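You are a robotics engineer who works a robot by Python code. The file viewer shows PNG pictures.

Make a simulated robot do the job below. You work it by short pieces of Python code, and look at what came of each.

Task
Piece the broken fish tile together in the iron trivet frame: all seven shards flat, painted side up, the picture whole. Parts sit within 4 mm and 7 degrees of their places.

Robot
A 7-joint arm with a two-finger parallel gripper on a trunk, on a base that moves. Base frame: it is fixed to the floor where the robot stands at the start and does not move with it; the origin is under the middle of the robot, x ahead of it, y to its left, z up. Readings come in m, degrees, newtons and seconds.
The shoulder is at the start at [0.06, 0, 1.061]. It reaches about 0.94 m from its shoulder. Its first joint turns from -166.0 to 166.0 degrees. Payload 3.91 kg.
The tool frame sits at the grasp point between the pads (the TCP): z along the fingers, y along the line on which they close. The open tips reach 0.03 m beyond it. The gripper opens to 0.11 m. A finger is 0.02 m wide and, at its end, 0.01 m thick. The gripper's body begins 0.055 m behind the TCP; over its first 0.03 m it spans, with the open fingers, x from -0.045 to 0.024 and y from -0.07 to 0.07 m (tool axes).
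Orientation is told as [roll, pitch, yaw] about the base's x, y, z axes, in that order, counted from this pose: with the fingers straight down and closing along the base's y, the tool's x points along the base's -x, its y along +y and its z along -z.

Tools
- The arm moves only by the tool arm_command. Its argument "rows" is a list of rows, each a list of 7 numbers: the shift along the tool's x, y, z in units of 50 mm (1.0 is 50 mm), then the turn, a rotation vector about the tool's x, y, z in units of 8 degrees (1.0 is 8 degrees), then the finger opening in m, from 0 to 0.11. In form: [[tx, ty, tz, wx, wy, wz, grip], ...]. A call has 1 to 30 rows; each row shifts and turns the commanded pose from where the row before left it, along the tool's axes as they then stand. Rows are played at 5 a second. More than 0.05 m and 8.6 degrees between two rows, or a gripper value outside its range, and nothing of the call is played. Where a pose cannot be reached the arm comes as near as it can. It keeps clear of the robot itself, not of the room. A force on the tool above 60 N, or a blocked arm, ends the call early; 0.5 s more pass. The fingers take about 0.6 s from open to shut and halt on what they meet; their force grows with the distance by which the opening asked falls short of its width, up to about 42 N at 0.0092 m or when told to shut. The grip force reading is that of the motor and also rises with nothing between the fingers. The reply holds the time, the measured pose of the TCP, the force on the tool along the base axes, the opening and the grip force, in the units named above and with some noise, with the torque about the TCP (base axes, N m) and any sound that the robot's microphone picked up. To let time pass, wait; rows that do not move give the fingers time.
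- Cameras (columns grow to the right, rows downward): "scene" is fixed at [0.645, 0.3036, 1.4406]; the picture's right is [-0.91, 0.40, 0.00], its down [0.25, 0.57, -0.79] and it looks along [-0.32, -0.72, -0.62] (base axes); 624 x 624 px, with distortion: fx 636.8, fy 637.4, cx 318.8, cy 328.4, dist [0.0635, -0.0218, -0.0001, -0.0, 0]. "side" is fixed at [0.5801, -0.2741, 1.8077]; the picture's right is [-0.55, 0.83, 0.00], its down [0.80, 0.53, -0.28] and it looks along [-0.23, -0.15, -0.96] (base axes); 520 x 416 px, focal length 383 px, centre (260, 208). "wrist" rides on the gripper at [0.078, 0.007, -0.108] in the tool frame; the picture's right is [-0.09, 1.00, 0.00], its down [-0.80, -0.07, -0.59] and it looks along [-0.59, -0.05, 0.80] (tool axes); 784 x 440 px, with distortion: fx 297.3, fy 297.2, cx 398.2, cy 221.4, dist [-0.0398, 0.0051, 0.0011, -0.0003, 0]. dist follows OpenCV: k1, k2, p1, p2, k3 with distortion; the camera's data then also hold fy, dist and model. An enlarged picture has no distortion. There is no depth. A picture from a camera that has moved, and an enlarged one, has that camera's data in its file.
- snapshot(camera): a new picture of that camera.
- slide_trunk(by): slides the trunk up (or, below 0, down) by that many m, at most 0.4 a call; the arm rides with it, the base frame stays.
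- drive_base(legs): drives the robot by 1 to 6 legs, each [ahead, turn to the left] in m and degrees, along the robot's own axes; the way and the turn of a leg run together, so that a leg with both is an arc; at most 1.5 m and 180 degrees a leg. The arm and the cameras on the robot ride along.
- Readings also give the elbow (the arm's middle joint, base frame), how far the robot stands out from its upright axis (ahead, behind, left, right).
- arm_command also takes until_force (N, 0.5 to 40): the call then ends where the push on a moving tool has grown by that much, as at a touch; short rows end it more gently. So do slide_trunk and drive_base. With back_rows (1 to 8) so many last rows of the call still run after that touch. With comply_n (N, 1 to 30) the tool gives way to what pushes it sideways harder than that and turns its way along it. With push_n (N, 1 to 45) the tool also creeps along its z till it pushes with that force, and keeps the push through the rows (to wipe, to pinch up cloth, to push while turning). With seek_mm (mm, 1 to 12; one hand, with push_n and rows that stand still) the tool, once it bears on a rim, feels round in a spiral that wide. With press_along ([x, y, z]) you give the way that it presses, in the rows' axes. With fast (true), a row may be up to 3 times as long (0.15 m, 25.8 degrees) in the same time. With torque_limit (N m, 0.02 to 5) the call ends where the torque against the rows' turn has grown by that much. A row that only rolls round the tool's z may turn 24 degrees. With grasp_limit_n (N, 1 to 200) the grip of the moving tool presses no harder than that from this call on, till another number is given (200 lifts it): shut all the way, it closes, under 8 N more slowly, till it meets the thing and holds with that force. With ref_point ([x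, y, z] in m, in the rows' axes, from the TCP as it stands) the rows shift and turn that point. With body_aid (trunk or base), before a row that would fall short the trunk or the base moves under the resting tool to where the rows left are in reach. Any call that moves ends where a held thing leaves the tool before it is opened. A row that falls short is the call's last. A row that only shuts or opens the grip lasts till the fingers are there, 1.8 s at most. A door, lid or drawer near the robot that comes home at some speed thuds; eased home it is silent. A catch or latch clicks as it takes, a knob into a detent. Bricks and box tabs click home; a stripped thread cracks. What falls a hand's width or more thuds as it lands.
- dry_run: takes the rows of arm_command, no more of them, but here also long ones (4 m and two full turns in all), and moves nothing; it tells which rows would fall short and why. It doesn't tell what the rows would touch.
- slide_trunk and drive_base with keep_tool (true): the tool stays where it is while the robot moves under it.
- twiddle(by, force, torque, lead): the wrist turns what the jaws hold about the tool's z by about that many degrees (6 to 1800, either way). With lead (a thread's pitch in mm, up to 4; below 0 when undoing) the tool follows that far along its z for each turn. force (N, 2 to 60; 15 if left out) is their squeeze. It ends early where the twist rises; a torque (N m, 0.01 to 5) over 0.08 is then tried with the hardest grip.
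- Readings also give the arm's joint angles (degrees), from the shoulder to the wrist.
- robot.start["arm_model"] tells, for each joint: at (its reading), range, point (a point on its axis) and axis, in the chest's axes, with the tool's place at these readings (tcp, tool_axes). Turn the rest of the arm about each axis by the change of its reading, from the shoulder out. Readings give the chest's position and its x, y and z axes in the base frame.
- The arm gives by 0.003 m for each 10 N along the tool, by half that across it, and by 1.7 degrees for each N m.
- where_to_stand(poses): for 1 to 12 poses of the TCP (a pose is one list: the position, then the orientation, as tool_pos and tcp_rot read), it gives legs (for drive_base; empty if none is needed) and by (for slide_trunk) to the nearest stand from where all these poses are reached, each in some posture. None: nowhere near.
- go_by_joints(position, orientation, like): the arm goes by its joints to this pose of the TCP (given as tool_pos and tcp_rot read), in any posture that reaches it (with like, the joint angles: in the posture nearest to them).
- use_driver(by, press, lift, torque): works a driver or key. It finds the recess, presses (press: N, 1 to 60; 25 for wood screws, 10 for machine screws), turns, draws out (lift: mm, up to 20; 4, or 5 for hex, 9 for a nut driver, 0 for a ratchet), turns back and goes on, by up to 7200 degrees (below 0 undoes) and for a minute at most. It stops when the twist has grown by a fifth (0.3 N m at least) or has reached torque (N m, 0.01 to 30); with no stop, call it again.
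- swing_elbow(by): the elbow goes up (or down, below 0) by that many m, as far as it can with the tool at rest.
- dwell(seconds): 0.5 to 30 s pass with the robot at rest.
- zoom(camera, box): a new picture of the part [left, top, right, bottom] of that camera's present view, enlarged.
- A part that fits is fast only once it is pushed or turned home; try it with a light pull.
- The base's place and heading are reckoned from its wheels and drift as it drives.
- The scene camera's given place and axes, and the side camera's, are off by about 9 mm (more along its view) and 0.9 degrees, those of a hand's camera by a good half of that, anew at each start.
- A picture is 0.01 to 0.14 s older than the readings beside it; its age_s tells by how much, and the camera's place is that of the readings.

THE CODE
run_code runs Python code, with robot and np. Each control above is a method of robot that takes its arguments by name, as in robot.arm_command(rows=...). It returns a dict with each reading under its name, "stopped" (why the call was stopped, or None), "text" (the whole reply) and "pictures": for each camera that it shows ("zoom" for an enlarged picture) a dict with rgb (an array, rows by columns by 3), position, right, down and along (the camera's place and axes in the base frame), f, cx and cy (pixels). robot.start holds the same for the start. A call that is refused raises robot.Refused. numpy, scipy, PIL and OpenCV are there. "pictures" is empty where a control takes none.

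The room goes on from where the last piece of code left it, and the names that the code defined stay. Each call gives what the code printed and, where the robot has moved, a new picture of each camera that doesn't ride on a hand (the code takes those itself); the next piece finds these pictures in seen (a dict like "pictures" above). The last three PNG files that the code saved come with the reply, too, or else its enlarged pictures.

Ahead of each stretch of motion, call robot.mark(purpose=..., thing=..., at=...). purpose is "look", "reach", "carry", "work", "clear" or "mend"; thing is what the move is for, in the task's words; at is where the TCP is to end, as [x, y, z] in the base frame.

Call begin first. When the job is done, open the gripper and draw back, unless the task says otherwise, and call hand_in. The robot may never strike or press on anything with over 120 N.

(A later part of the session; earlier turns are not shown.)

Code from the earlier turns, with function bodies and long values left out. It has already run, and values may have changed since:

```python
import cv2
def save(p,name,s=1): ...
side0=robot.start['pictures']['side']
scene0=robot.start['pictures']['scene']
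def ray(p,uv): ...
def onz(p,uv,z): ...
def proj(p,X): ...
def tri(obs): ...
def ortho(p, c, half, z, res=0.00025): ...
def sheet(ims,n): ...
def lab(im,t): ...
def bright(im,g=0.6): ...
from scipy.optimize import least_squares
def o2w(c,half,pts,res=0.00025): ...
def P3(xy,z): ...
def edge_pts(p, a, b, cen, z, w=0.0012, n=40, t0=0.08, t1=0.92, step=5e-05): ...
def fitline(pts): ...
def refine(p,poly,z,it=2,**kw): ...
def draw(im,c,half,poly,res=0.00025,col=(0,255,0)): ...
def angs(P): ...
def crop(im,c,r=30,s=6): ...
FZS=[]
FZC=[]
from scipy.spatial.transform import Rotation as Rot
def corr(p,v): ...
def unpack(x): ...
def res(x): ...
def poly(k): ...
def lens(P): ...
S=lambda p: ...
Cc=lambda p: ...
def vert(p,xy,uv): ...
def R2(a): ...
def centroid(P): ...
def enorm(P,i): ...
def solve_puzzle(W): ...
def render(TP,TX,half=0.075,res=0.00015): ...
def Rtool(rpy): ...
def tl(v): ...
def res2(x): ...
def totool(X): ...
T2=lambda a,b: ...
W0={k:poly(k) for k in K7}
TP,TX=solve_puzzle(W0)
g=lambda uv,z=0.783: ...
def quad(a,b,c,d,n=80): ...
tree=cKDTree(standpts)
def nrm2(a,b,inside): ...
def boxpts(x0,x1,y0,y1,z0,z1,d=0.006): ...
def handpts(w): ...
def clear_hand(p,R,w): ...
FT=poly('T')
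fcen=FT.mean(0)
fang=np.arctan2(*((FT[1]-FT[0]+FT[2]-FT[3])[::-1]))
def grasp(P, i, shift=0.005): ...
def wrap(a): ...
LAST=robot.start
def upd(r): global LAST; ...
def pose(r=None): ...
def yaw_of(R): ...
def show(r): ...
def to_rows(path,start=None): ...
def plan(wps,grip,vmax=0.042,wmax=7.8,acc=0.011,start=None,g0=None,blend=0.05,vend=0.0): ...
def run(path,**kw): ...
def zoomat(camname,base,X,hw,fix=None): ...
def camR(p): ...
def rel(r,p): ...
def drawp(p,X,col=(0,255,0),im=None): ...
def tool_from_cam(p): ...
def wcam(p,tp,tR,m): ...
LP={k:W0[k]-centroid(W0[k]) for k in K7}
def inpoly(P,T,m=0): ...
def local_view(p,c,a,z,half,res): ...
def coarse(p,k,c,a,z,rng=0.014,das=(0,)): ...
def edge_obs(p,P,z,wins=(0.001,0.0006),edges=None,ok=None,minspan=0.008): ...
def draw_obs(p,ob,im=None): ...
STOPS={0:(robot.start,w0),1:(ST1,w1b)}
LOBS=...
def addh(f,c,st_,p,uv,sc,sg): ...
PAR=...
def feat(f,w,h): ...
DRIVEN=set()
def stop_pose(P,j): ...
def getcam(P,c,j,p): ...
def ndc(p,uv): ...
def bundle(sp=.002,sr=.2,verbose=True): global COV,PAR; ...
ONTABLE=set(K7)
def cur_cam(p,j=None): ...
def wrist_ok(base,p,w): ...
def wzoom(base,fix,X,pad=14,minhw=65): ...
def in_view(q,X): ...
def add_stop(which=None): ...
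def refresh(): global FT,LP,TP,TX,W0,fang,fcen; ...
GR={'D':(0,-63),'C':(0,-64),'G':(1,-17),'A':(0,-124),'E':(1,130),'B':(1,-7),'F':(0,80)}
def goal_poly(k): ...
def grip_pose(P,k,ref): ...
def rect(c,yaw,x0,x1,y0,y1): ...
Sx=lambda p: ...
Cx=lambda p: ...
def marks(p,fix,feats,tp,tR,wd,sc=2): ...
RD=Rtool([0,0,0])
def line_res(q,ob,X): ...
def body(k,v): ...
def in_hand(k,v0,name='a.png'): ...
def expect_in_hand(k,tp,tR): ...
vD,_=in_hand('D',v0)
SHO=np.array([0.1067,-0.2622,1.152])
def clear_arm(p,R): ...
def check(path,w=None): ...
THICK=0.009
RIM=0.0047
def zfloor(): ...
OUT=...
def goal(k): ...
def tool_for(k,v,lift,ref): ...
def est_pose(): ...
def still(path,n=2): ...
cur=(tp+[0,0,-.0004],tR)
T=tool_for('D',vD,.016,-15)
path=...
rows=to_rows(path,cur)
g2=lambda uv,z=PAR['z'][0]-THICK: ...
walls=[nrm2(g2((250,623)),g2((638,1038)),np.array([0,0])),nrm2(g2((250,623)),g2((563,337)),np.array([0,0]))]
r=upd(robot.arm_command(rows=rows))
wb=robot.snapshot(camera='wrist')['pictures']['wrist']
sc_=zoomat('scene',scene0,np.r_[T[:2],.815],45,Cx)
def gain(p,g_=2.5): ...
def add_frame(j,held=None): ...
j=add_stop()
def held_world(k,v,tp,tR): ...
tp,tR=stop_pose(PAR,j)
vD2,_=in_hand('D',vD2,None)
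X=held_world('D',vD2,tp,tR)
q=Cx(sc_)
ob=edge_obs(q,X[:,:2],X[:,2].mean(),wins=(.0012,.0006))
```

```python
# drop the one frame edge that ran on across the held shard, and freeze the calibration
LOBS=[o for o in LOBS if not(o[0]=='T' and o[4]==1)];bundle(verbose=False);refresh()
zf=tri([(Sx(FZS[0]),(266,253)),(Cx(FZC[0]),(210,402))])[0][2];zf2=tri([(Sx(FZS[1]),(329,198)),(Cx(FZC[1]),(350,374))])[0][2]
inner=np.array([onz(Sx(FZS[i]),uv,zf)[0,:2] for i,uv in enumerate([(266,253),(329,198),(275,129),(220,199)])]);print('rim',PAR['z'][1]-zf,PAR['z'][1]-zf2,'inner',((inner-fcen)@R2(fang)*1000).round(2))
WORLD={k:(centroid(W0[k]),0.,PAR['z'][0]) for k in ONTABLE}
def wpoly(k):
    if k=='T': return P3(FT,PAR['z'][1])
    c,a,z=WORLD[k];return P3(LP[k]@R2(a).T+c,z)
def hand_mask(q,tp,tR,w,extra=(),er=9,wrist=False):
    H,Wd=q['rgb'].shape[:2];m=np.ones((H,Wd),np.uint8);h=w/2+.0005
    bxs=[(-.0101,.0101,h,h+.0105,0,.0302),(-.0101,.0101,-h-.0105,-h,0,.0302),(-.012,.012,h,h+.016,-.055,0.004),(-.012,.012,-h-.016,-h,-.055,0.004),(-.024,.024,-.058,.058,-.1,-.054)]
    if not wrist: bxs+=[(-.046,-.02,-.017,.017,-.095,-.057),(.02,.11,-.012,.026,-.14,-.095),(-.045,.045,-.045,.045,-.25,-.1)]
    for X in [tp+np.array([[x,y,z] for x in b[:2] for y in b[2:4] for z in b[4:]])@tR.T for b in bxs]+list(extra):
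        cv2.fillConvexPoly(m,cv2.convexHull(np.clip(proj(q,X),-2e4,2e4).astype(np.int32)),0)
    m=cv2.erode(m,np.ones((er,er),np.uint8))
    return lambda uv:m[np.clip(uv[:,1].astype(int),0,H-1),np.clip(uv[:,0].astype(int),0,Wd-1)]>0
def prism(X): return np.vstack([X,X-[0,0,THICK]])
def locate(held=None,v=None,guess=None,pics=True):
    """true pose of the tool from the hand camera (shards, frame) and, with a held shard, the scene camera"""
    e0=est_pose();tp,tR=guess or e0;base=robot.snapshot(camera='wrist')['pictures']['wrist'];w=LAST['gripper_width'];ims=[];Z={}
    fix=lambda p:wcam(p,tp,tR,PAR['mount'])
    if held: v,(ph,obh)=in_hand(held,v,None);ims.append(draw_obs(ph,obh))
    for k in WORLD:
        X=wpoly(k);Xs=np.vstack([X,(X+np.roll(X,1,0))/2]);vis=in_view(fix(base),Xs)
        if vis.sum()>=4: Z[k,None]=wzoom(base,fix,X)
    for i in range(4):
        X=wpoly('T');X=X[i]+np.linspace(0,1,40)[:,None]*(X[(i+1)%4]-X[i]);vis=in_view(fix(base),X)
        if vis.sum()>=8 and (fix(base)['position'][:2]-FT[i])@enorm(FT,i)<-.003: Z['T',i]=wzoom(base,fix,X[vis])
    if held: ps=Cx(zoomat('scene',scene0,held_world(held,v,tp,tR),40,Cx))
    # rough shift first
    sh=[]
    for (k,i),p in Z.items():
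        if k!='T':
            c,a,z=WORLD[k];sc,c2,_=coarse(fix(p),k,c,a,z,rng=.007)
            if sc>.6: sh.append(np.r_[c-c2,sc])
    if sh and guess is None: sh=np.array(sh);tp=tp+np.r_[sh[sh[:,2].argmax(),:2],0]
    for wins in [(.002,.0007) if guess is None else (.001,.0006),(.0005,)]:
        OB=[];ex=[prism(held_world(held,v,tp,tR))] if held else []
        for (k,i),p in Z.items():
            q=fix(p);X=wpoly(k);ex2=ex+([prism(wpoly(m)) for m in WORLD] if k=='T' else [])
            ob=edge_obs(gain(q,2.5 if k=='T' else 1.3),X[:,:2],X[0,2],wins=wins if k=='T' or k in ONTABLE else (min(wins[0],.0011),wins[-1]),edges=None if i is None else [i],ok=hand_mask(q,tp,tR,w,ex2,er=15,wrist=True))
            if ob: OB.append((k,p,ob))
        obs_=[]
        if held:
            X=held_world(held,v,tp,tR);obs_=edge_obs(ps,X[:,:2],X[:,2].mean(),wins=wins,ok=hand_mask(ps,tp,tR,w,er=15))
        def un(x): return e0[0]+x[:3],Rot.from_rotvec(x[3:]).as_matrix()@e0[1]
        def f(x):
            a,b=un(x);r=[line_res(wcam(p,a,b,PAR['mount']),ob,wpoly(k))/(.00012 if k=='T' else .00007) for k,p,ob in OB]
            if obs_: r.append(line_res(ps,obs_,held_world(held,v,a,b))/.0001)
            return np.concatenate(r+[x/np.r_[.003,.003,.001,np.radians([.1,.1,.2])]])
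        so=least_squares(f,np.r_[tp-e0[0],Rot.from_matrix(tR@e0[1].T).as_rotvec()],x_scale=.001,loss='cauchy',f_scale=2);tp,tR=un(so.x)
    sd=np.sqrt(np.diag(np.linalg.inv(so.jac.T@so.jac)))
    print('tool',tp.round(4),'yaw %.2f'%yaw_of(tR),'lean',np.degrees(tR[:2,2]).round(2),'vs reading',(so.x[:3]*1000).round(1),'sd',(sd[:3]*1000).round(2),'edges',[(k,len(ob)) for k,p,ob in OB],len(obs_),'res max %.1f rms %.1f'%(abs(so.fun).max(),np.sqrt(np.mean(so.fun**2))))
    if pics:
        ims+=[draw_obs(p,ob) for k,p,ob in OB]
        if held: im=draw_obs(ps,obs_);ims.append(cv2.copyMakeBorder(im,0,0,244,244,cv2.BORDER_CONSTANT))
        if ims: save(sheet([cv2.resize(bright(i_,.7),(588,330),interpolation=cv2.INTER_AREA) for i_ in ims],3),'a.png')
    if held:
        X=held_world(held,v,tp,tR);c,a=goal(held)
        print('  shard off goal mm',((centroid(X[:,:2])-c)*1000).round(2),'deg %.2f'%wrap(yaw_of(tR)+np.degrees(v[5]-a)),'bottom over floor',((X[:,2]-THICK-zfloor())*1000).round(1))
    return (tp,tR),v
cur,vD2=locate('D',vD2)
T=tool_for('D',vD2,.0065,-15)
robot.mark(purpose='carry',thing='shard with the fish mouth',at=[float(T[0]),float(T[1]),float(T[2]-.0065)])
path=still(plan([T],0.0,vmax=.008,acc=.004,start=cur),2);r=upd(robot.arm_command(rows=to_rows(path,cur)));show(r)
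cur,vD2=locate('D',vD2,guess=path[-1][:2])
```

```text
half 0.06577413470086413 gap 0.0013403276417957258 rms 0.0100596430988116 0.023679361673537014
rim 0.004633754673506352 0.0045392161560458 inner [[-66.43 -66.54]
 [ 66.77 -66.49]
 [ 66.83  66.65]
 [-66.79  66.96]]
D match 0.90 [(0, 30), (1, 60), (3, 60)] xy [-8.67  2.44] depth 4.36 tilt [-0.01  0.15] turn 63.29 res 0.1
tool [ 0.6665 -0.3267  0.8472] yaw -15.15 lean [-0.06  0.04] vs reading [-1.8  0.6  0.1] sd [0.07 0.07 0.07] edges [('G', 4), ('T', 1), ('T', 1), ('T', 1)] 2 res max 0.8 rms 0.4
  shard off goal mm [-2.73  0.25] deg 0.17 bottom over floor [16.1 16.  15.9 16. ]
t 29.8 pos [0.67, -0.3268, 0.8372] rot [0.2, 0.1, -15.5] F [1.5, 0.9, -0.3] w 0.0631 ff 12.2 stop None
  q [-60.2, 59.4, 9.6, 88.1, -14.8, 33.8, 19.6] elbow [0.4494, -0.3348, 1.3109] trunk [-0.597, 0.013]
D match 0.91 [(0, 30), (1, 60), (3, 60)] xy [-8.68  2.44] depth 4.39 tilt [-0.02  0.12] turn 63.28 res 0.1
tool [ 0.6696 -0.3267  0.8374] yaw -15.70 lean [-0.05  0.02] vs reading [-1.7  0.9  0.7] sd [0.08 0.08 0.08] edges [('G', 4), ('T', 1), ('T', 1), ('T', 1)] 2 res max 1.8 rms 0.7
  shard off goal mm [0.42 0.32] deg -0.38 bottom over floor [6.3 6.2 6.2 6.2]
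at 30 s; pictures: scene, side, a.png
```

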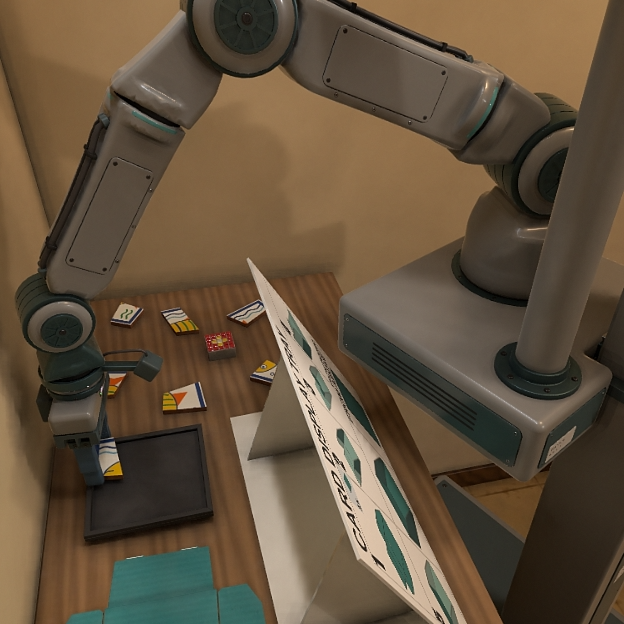

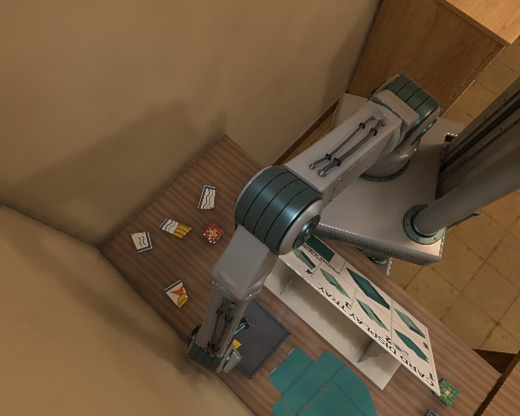

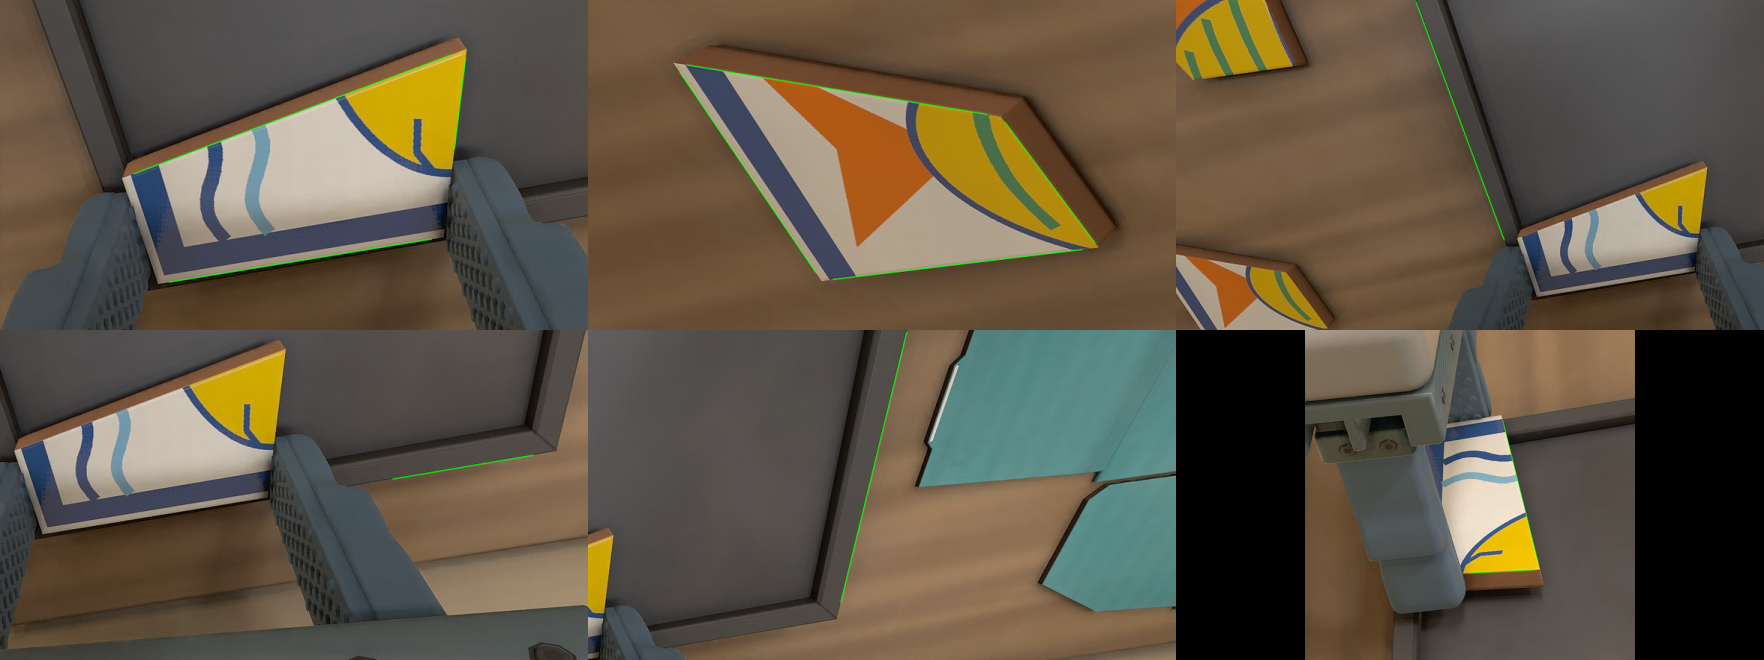

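```python
RIM=0.0046
T=tool_for('D',vD2,0.0,-15);T[3]=(T[3]+yaw_of(cur[1]))/2
path=still(plan([T],0.0,vmax=.003,acc=.002,start=cur),1);r=upd(robot.arm_command(rows=to_rows(path,cur),until_force=4));show(r)
cur,vD3=locate('D',vD2,guess=path[-1][:2])
```

```text
t 31.0 pos [0.6713, -0.3279, 0.8302] rot [0.1, 0.0, -15.0] F [1.1, 0.5, 1.0] w 0.0631 ff 12.7 stop None
  q [-60.2, 60.1, 9.5, 87.8, -15.0, 33.3, 19.2] elbow [0.4483, -0.3333, 1.3069] trunk [-0.597, 0.013]
D match 0.91 [(0, 30), (1, 60), (3, 60)] xy [-8.68  2.44] depth 4.38 tilt [-0.04  0.13] turn 63.27 res 0.1
tool [ 0.6695 -0.3271  0.8315] yaw -15.16 lean [-0.    0.04] vs reading [-1.7 -0.6 -0.6] sd [0.08 0.07 0.07] edges [('G', 4), ('T', 1), ('T', 1), ('T', 1)] 2 res max 1.3 rms 0.5
  shard off goal mm [ 0.31 -0.15] deg 0.15 bottom over floor [0.3 0.2 0.2 0.3]
at 31 s; pictures: scene, side, a.png
```

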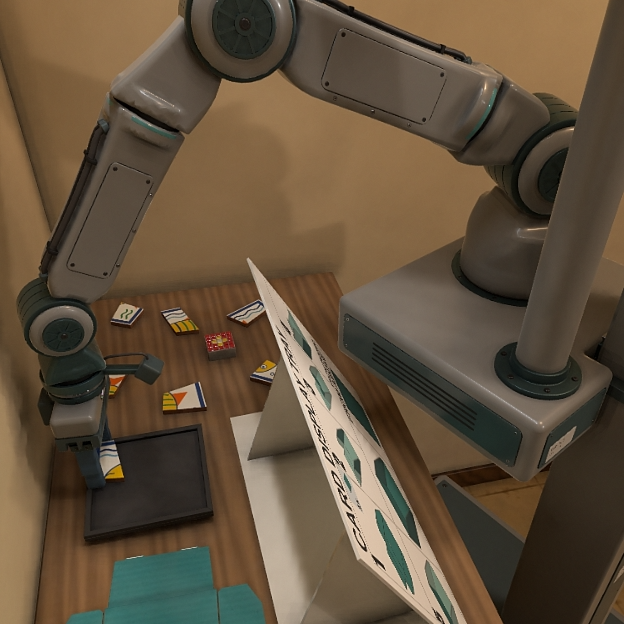

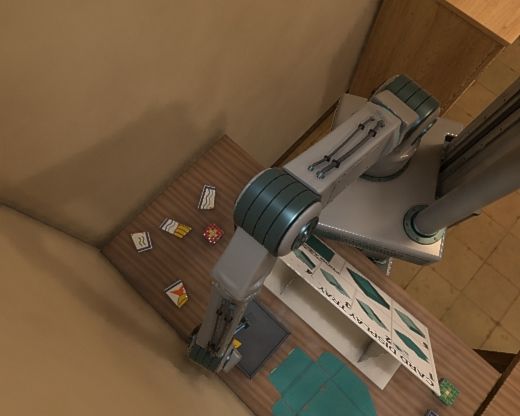

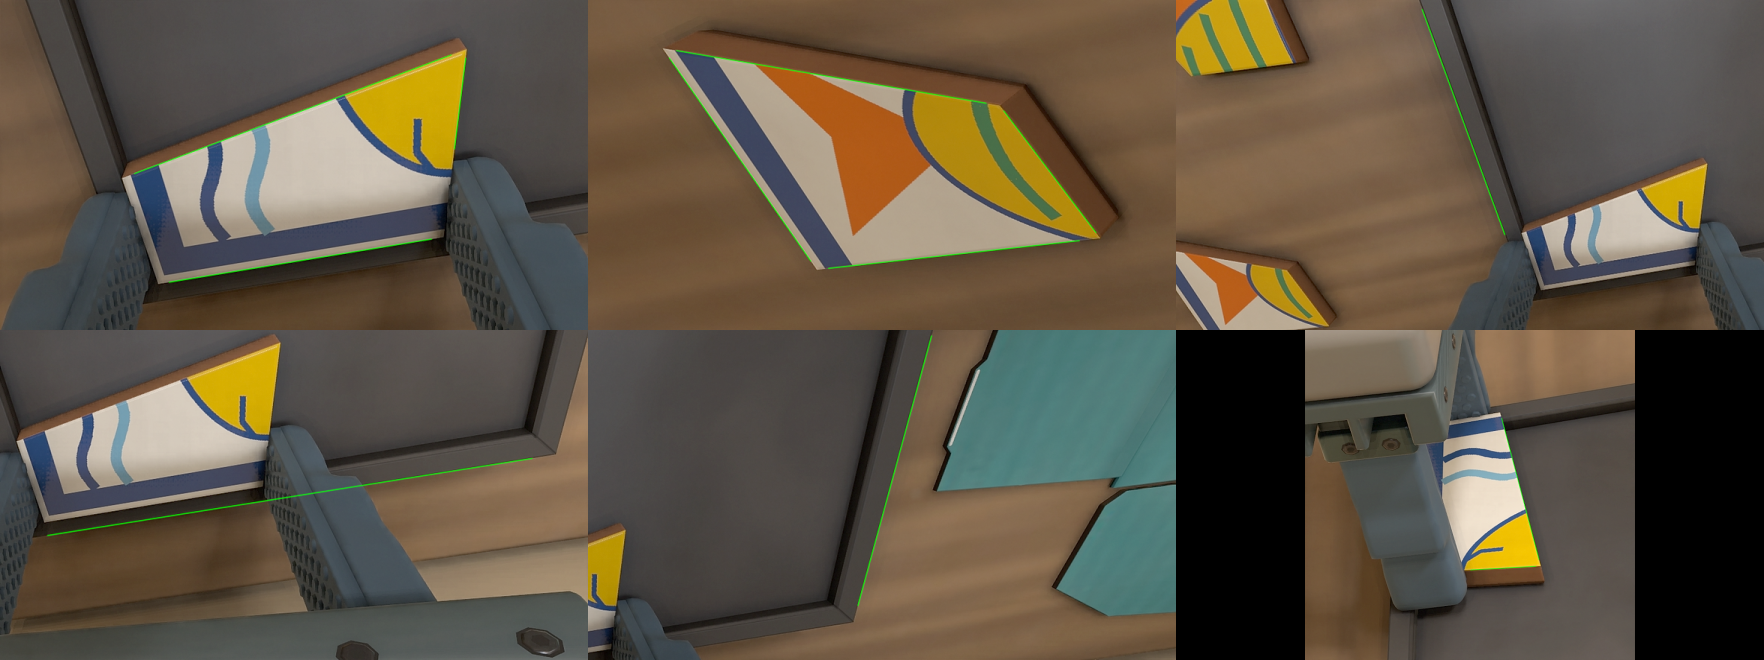

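```python
def release(k,name,cur,v,lift=.014,extra=.007):
    tp,tR=cur;X=held_world(k,v,tp,tR);wo=LAST['gripper_width']+extra
    WORLD[k]=(centroid(X[:,:2]),np.radians(yaw_of(tR))+v[5],zfloor()+THICK)
    robot.mark(purpose='clear',thing=name,at=[float(x) for x in tp+[0,0,lift]])
    path=[(tp,tR,wo)]+[(tp+[0,0,lift*f],tR,wo) for f in(.25,.7,1)]
    r=upd(robot.arm_command(rows=to_rows(path,cur)));show(r);return path[-1][:2]
def measure_placed(k,cur=None,side=False,free_z=False):
    """pose of a laid shard from the fixed cameras (and the hand camera, if the tool's pose is given)"""
    c,a,z=WORLD[k];X=wpoly(k);w=LAST['gripper_width'];tp,tR=cur or est_pose();views=[]
    for nm,b,fx,hw in [('scene',scene0,Cx,36)]+([('side',side0,Sx,26)] if side else []):
        q=fx(zoomat(nm,b,X,hw,fx));views.append((q,hand_mask(q,tp,tR,w,er=15)))
    if cur is not None:
        base=robot.snapshot(camera='wrist')['pictures']['wrist'];fix=lambda p:wcam(p,tp,tR,PAR['mount'])
        if in_view(fix(base),X).sum()>=3: q=fix(wzoom(base,fix,X));views.append((q,hand_mask(q,tp,tR,w,er=15,wrist=True)))
    v=np.r_[c,z,0,0,a]
    for wins in [(.0011,.0006),(.0005,)]:
        X=body(k,v);OB=[(q,edge_obs(gain(q,1.3),X[:,:2],v[2],wins=wins,ok=ok)) for q,ok in views]
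        so=least_squares(lambda v:np.concatenate([line_res(q,ob,body(k,v))/.00008 for q,ob in OB]+[[(v[2]-z)/(.003 if free_z else .0002)],v[3:5]/(.05 if free_z else .002),(v[:2]-c)/.003,[(v[5]-a)/.05]]),v,x_scale=.001,loss='cauchy',f_scale=2);v=so.x
    gc,ga=goal(k)
    print(k,'lies off goal mm',((v[:2]-gc)*1000).round(2),'deg %.2f'%wrap(np.degrees(v[5]-ga)),'top over floor %.2f'%((v[2]-zfloor())*1000),'tilt',np.degrees(v[3:5]).round(2),[len(ob) for q,ob in OB],'res %.1f'%abs(so.fun).max())
    WORLD[k]=(v[:2],v[5],z);return v,[draw_obs(q,ob) for q,ob in OB]
g_=release('D','shard with the fish mouth',cur,vD3)
keep=WORLD.pop('D');cur,_=locate(guess=g_);WORLD['D']=keep
v,ims=measure_placed('D',cur,free_z=True)
save(np.hstack([cv2.resize(bright(i,.7),(int(i.shape[1]*500/i.shape[0]),500)) for i in ims]),'b.png')
```

```text
t 32.4 pos [0.6707, -0.3276, 0.8453] rot [0.1, 0.0, -15.0] F [0.0, 0.5, -0.6] w 0.0698 ff 0.0 stop None
  q [-60.1, 58.5, 9.8, 88.5, -14.8, 34.2, 19.2] elbow [0.4451, -0.3346, 1.3197] trunk [-0.597, 0.013]
tool [ 0.6695 -0.3265  0.8455] yaw -15.12 lean [ 0.02 -0.02] vs reading [-0.9  0.5  0. ] sd [0.13 0.09 0.1 ] edges [('G', 4), ('T', 1), ('T', 1), ('T', 1)] 0 res max 0.6 rms 0.3
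D lies off goal mm [ 0.27 -0.14] deg 0.23 top over floor 8.72 tilt [-0.09 -0.  ] [3, 4] res 0.9
at 32 s; pictures: scene, side, a.png, b.png
```

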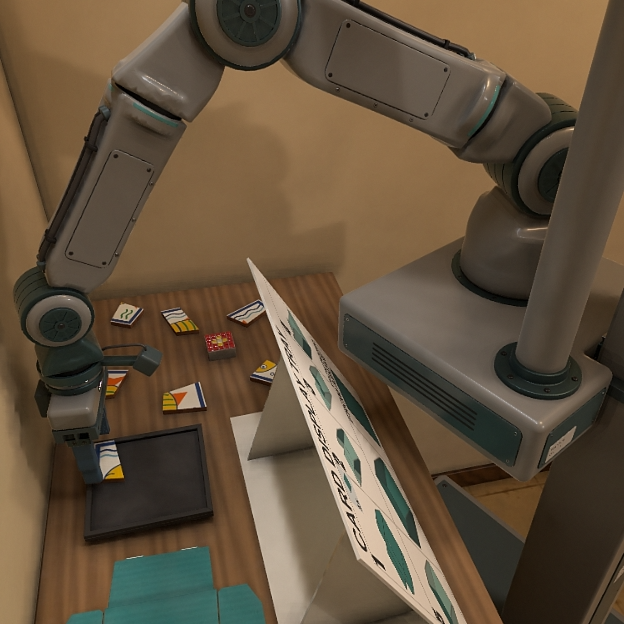

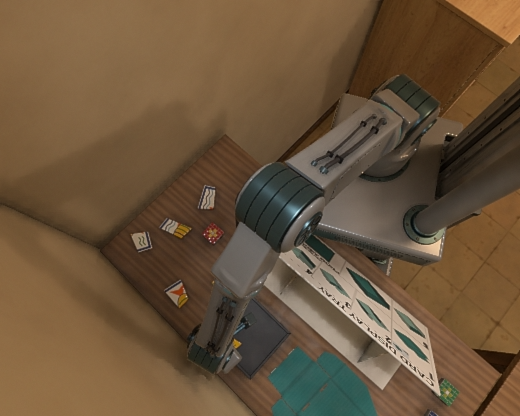

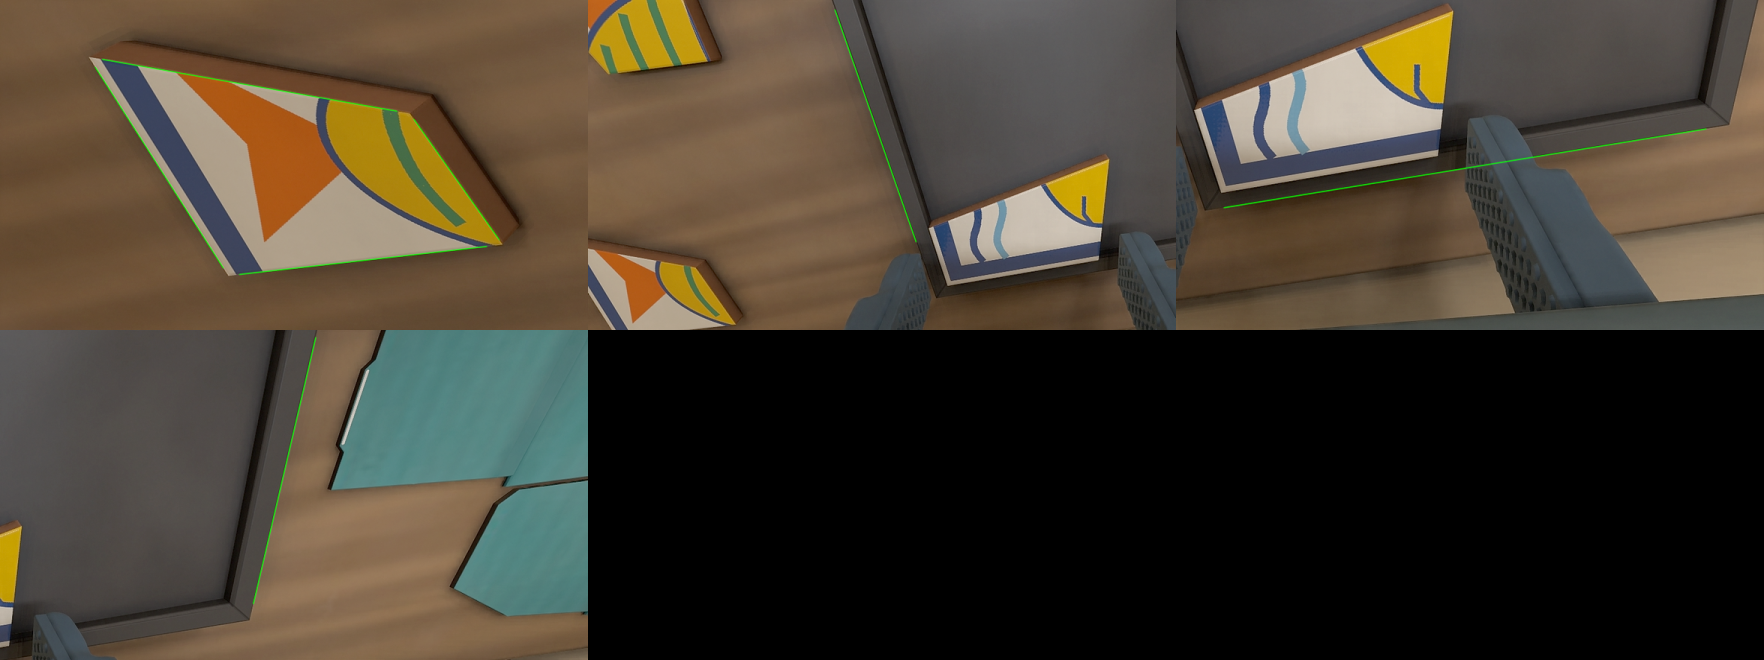

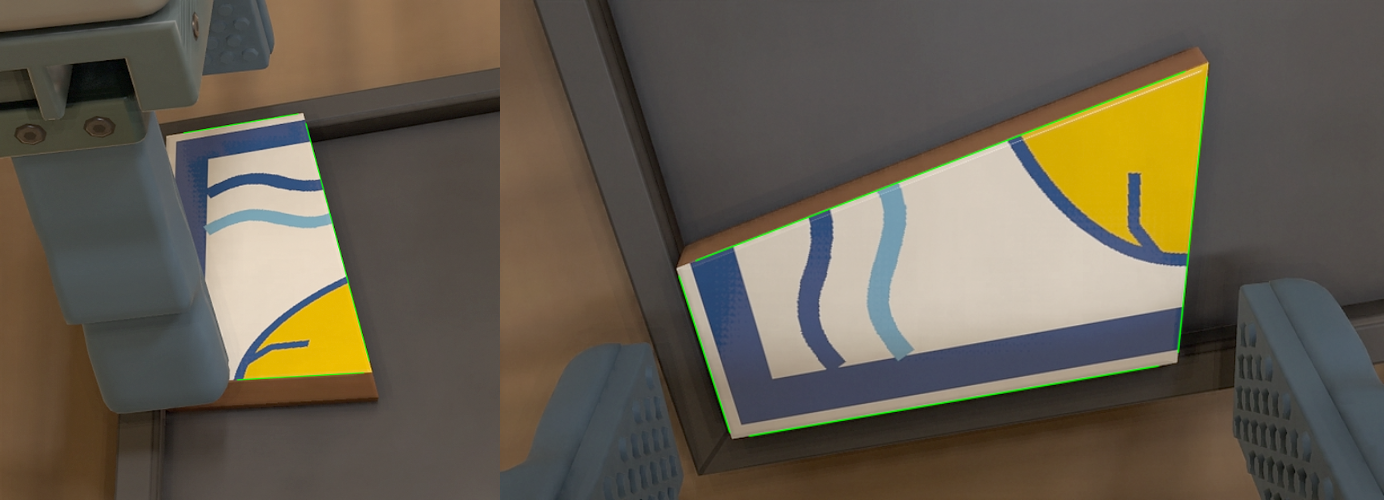

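```python
THICK=0.0087;DEPTH=0.0037
WORLD['D']=(*WORLD['D'][:2],zfloor()+THICK)
NAME={'C':'shard with the waves','G':'shard with the fish tail','B':'shard with the fish belly','A':'shard with the weed','E':'shard with the fish eye','F':'shard with the back fin'}
def approach_path(k,cur,via,blend=.06,up=.016):
    c,yaw,w_=grip_pose(W0[k],k,GR[k][1]);z=PAR['z'][0]+.03
    path=still(plan(via+[[*c,z+up+.022,yaw],[*c,z+up,yaw]],w_+.016,start=cur,g0=LAST['gripper_width'],blend=blend),1);check(path);return path
def go(path,cur,**kw):
    rows=to_rows(path,cur);r=upd(robot.arm_command(rows=rows,**kw));show(r);return r
def mark_reach(k):
    c,yaw,w_=grip_pose(W0[k],k,GR[k][1]);robot.mark(purpose='reach',thing=NAME[k],at=[float(c[0]),float(c[1]),float(PAR['z'][0]+.03-DEPTH)])
def take(k,cur,depth=None):
    c,yaw,w_=grip_pose(W0[k],k,GR[k][1]);mark_reach(k)
    path=plan([[*c,PAR['z'][0]+.03-(depth or DEPTH),yaw]],w_+.010,vmax=.009,acc=.004,start=cur,g0=LAST['gripper_width'])
    path=still(path,1)+[(*path[-1][:2],0.0)];check(path[-2:-1])
    r=go(path,cur,grasp_limit_n=14);print('  width expected %.4f'%w_)
    WORLD.pop(k);ONTABLE.discard(k);v,_=in_hand(k,expect_in_hand(k,*path[-1][:2]),'b.png')
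    tp=path[-1][0].copy();tp[2]=PAR['z'][0]-v[2];return (tp,path[-1][1]),v
path=approach_path('C',cur,[[.655,-.335,.872,-15],[.54,-.48,.88,-40]],blend=[.02,.1,.03])
print(robot.dry_run(rows=to_rows(path,cur))['text'])
mark_reach('C');go(path,cur)
cur,_=locate()
v,ims=measure_placed('D',None,side=True,free_z=True)
```

```text
15 rows; least clearance stand/wall/block/forearm mm [46. 15. 24. 94.] at rows [ 6  0 13  5]
every row is in reach
t 35.8 pos [0.3752, -0.5742, 0.8323] rot [0.4, 0.2, -63.7] F [0.4, 0.5, -0.4] w 0.083 ff 0.0 stop None
  q [-22.3, 48.6, 1.7, 120.6, -5.1, 11.0, 18.6] elbow [0.3035, -0.5007, 1.3731] trunk [-0.597, 0.013]
tool [ 0.3745 -0.5742  0.8338] yaw -63.78 lean [0.2  0.29] vs reading [-1.   0.5  0.6] sd [0.09 0.11 0.16] edges [('C', 4)] 0 res max 0.6 rms 0.3
D lies off goal mm [ 0.36 -0.42] deg 0.26 top over floor 8.49 tilt [-0.11 -0.11] [4, 4] res 0.8
at 36 s; pictures: scene, side, a.png
```

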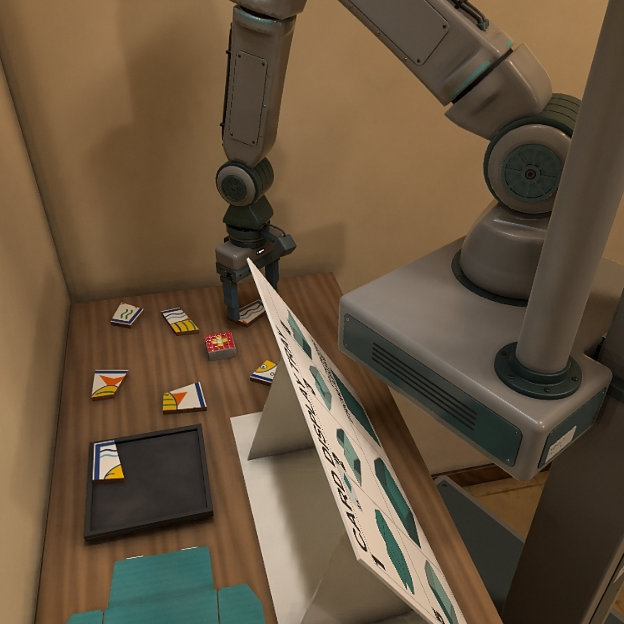

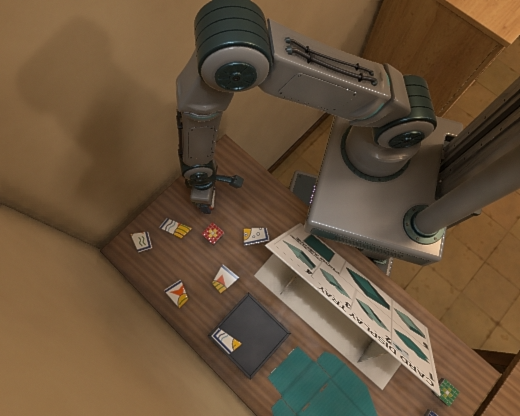

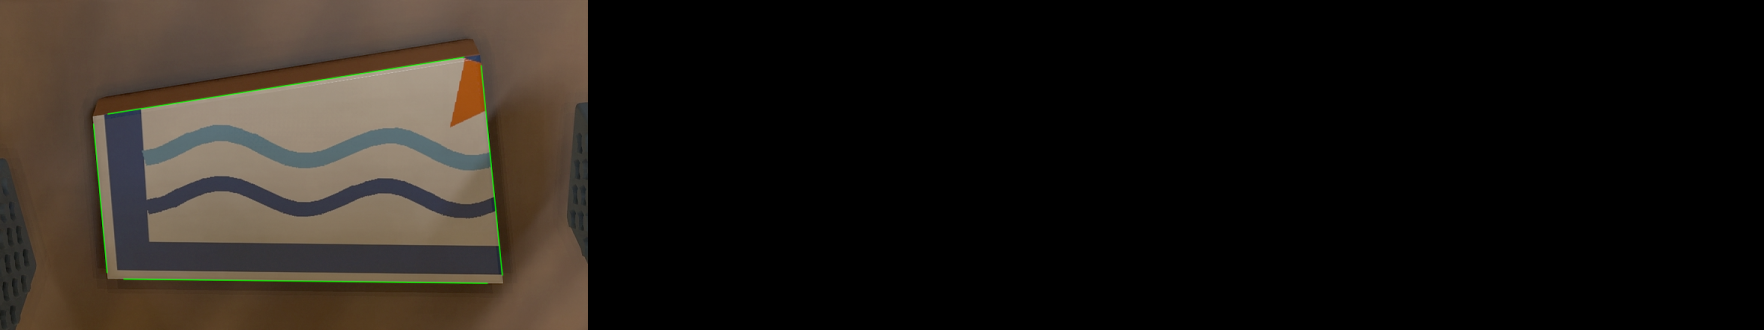

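```python
def take(k,cur,depth=None):
    depth=depth or DEPTH;c,yaw,w_=grip_pose(W0[k],k,GR[k][1]);mark_reach(k);zg=PAR['z'][0]+.03-depth
    path=still(plan([[*c,zg,yaw]],w_+.010,vmax=.009,acc=.004,start=cur,g0=LAST['gripper_width']),1);check(path[-1:])
    go(path,cur);cur,_=locate(guess=path[-1][:2],pics=False);dz=zg-cur[0][2];print('  depth before closing %.2f'%((depth+dz)*1000),'side error',((cur[0][:2]-c)*1000).round(1))
    if abs(dz)>.0005:
        p2=cur[0]+[0,0,dz];path=[(p2,cur[1],w_+.010),(p2,cur[1],0.0)]
    else: path=[(*cur,0.0)]
    go(path,cur,grasp_limit_n=14);print('  width expected %.4f'%w_)
    WORLD.pop(k);ONTABLE.discard(k);v,_=in_hand(k,expect_in_hand(k,*path[-1][:2]),'b.png')
    tp=path[-1][0].copy();tp[2]=PAR['z'][0]-v[2];return (tp,path[-1][1]),v
cur,vh=take('C',cur)
def carry_path(k,cur,v,via,ref,lift=.013,blend=(.03,.1,.025),side=(0,0)):
    T=tool_for(k,v,lift,ref);tp,tR=cur
    path=still(plan([[tp[0],tp[1],.87,yaw_of(tR)]]+via+[[T[0]+side[0],T[1]+side[1],.872,T[3]],T],0.0,start=cur,blend=list(blend)),2);check(path,LAST['gripper_width']);print(T.round(4),robot.dry_run(rows=to_rows(path,cur))['text']);return path,T
path,T=carry_path('C',cur,vh,[[.575,-.47,.88,-85]],-93)
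```

```text
1 rows; least clearance stand/wall/block/forearm mm [128.  58.  24. 165.] at rows [0 0 0 0]
t 37.1 pos [0.3759, -0.5751, 0.816] rot [-0.1, -0.2, -64.2] F [0.0, -0.5, 0.5] w 0.0769 ff 0.1 stop None
  q [-23.3, 51.2, 0.8, 119.7, -4.9, 8.9, 19.3] elbow [0.3134, -0.5076, 1.3599] trunk [-0.597, 0.013]
tool [ 0.3747 -0.5747  0.8162] yaw -64.30 lean [-0.04 -0.24] vs reading [-0.2  1.  -0.7] sd [0.07 0.09 0.14] edges [('C', 4)] 0 res max 0.7 rms 0.3
  depth before closing 3.08 side error [-0.1 -0.4]
t 38.4 pos [0.3768, -0.5753, 0.8142] rot [-0.1, -0.2, -64.2] F [-0.3, 0.6, 0.0] w 0.0663 ff 11.3 stop None
  q [-23.4, 51.3, 0.8, 119.6, -4.8, 9.0, 19.3] elbow [0.3128, -0.5078, 1.3603] trunk [-0.597, 0.013]
  width expected 0.0669
C match 0.86 [(0, 18), (1, 60), (3, 60)] xy [7.43 1.97] depth 3.70 tilt [-0.1 -0.2] turn 64.18 res 0.1
16 rows; least clearance stand/wall/block/forearm mm [60. 58. 31. 60.] at rows [13  1  0 13]
[  0.5772  -0.3161   0.8447 -93.8584] every row is in reach
at 38 s; pictures: scene, side, b.png
```

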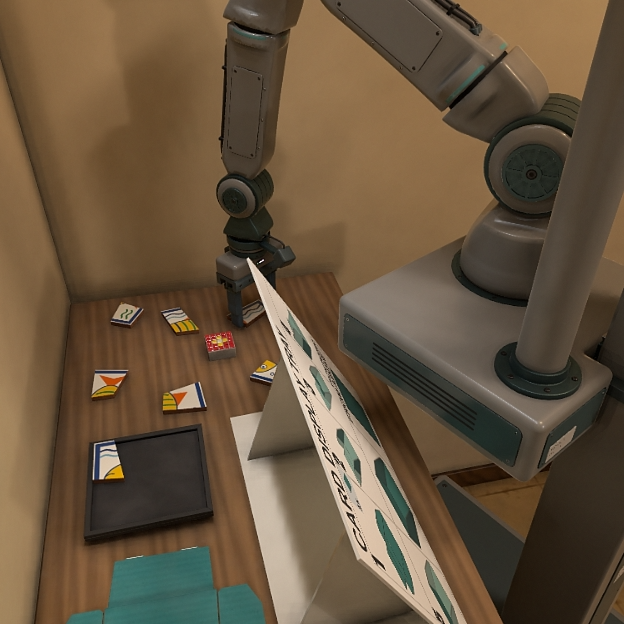

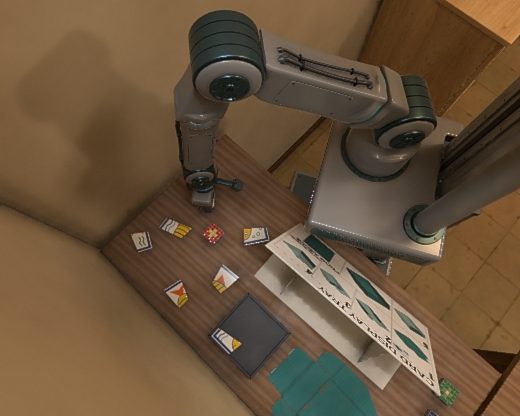

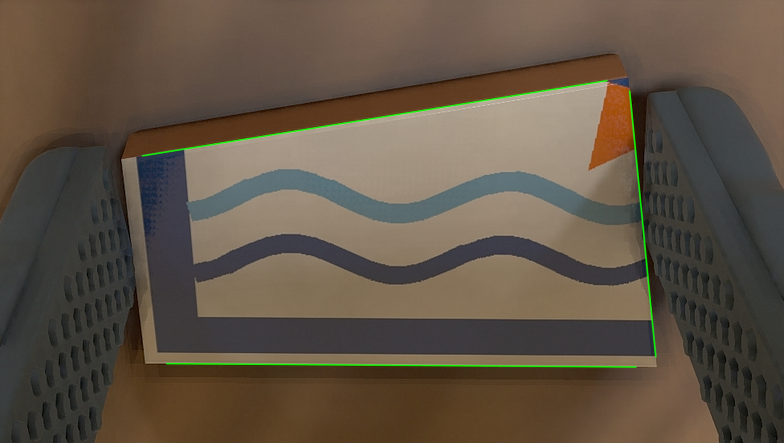

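```python
def mark_carry(k,T,lift): robot.mark(purpose='carry',thing=NAME[k],at=[float(T[0]),float(T[1]),float(T[2]-lift)])
mark_carry('C',T,.013);go(path,cur)
cur,vh=locate('C',vh)
```

```text
t 41.7 pos [0.5784, -0.3153, 0.8439] rot [-0.1, 0.2, -93.5] F [-0.2, 0.5, -1.0] w 0.0663 ff 11.3 stop None
  q [-72.0, 50.7, -6.4, 109.4, 14.5, 20.8, 74.4] elbow [0.4233, -0.2731, 1.361] trunk [-0.597, 0.013]
C match 0.85 [(0, 14), (1, 60), (3, 60)] xy [7.55 2.02] depth 3.45 tilt [-0.06 -0.32] turn 64.20 res 0.3
tool [ 0.5762 -0.315   0.8443] yaw -93.71 lean [-0.09  0.15] vs reading [-1.5 -0.3 -1.4] sd [0.08 0.12 0.12] edges [('D', 4), ('T', 1), ('T', 1)] 3 res max 1.5 rms 0.8
  shard off goal mm [-1.03  1.04] deg 0.17 bottom over floor [12.3 12.4 12.5 12.4]
at 42 s; pictures: scene, side, a.png
```

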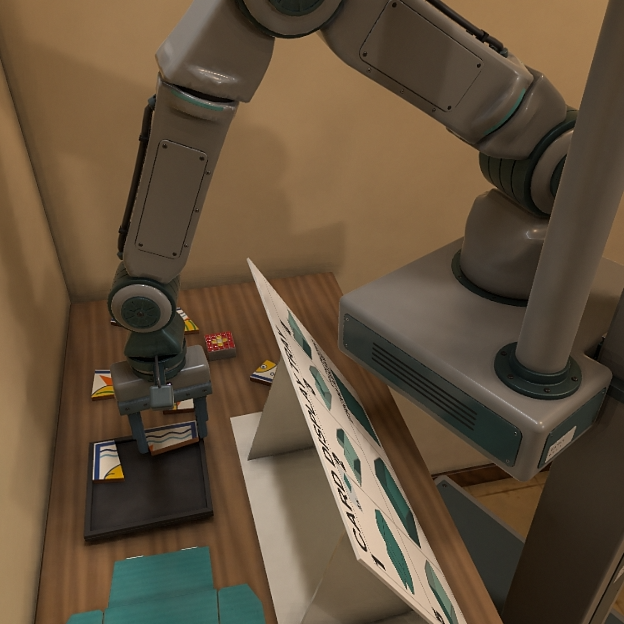

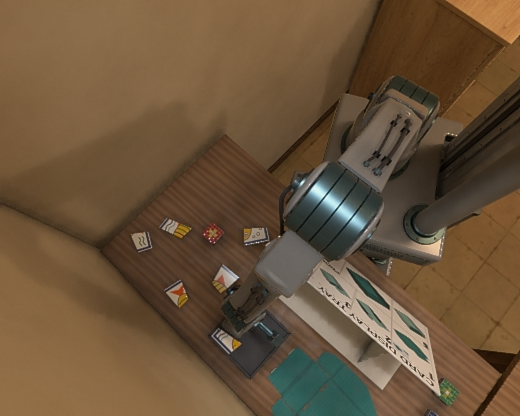

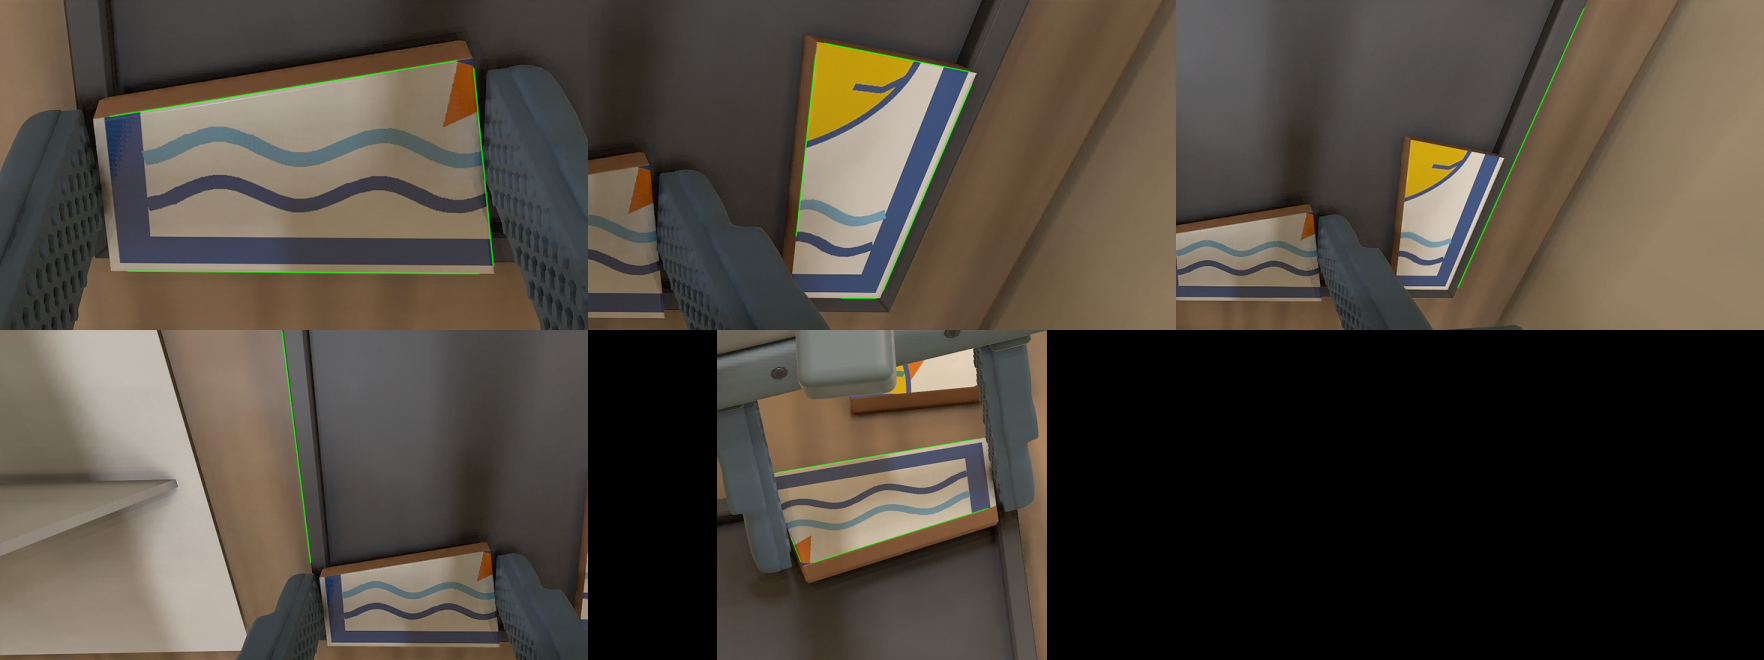

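```python
THICK=0.0086;WORLD['D']=(*WORLD['D'][:2],zfloor()+THICK);measure_placed('D',None)
def gaps(k,X):
    """least gap from shard k's outline to the rim and to each laid shard, mm"""
    L=(X[:,:2]-fcen)@R2(fang);o={'rim':round((.0667-abs(L).max())*1000,2)}
    for m in WORLD:
        if m in ONTABLE or m==k: continue
        Y=wpoly(m)[:,:2];P=X[:,:2]
        d=max([((Y-P[i])@enorm(P,i)).min() for i in range(4)]+[((P-Y[i])@enorm(Y,i)).min() for i in range(4)])
        if d<.004: o[m]=round(d*1000,2)
    return {a:float(b) for a,b in o.items()}
def lower(k,cur,v,lift,ref,final=False,kyaw=.6,kxy=1.):
    T=tool_for(k,v,lift,ref);y=yaw_of(cur[1]);T[3]=y+kyaw*wrap(T[3]-y)
    c,a=goal(k);T[:2]=c-R2(np.radians(T[3]))@v[:2];T[:2]=cur[0][:2]+kxy*(T[:2]-cur[0][:2])
    path=plan([T],0.0,vmax=.003 if final else .005,acc=.002 if final else .003,start=cur)
    # keep the hand's present lean: small turns only add play
    R0_=cur[1];path=[(p,Rot.from_rotvec([0,0,np.radians(wrap(yaw_of(R)-y))]).as_matrix()@R0_,g_) for p,R,g_ in path]
    path=still(path,1);r=go(path,cur,until_force=4) if final else go(path,cur)
    cur,v=locate(k,v,guess=path[-1][:2] if r['stopped'] is None else None);gp=gaps(k,held_world(k,v,*cur));print('  gaps',gp);return cur,v,gp
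cur,vh,gp=lower('C',cur,vh,.0063,-93)
if min(gp.values())>-0.1: cur,vh,gp=lower('C',cur,vh,0.0,-93,final=True,kxy=.7)
```

```text
D lies off goal mm [ 0.36 -0.29] deg 0.23 top over floor 8.63 tilt [-0.05 -0.01] [4] res 0.4
t 42.6 pos [0.579, -0.3166, 0.8374] rot [-0.1, 0.2, -93.4] F [0.7, 0.0, 0.8] w 0.0663 ff 11.4 stop None
  q [-71.7, 51.5, -6.2, 108.9, 14.6, 20.5, 74.2] elbow [0.4283, -0.2742, 1.361] trunk [-0.597, 0.013]
C match 0.85 [(0, 18), (1, 60), (3, 60)] xy [7.57 2.03] depth 3.41 tilt [-0.07 -0.35] turn 64.20 res 0.2
tool [ 0.5773 -0.316   0.839 ] yaw -93.68 lean [-0.1   0.16] vs reading [-1.3 -0.5  0.1] sd [0.09 0.12 0.14] edges [('D', 4), ('T', 1), ('T', 1)] 2 res max 1.8 rms 0.8
  shard off goal mm [0.14 0.07] deg 0.20 bottom over floor [7.  7.1 7.3 7.2]
  gaps {'rim': 0.6}
t 43.8 pos [0.5782, -0.3166, 0.8324] rot [-0.1, 0.2, -93.4] F [-0.2, -1.1, -0.5] w 0.0663 ff 11.0 stop None
  q [-71.5, 52.4, -6.0, 108.7, 14.7, 19.7, 74.0] elbow [0.4311, -0.2772, 1.3516] trunk [-0.597, 0.013]
C match 0.84 [(0, 23), (1, 60), (3, 60)] xy [7.52 2.01] depth 3.53 tilt [-0.04 -0.3 ] turn 64.22 res 0.1
tool [ 0.5768 -0.3162  0.8316] yaw -93.71 lean [-0.07  0.19] vs reading [0.4 0.3 0.3] sd [0.06 0.11 0.11] edges [('D', 4), ('T', 1), ('T', 1), ('T', 1)] 3 res max 1.2 rms 0.5
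  shard off goal mm [-0.38 -0.07] deg 0.18 bottom over floor [-0.3 -0.2 -0.1 -0.1]
  gaps {'rim': 0.23}
at 44 s; pictures: scene, side, a.png
```

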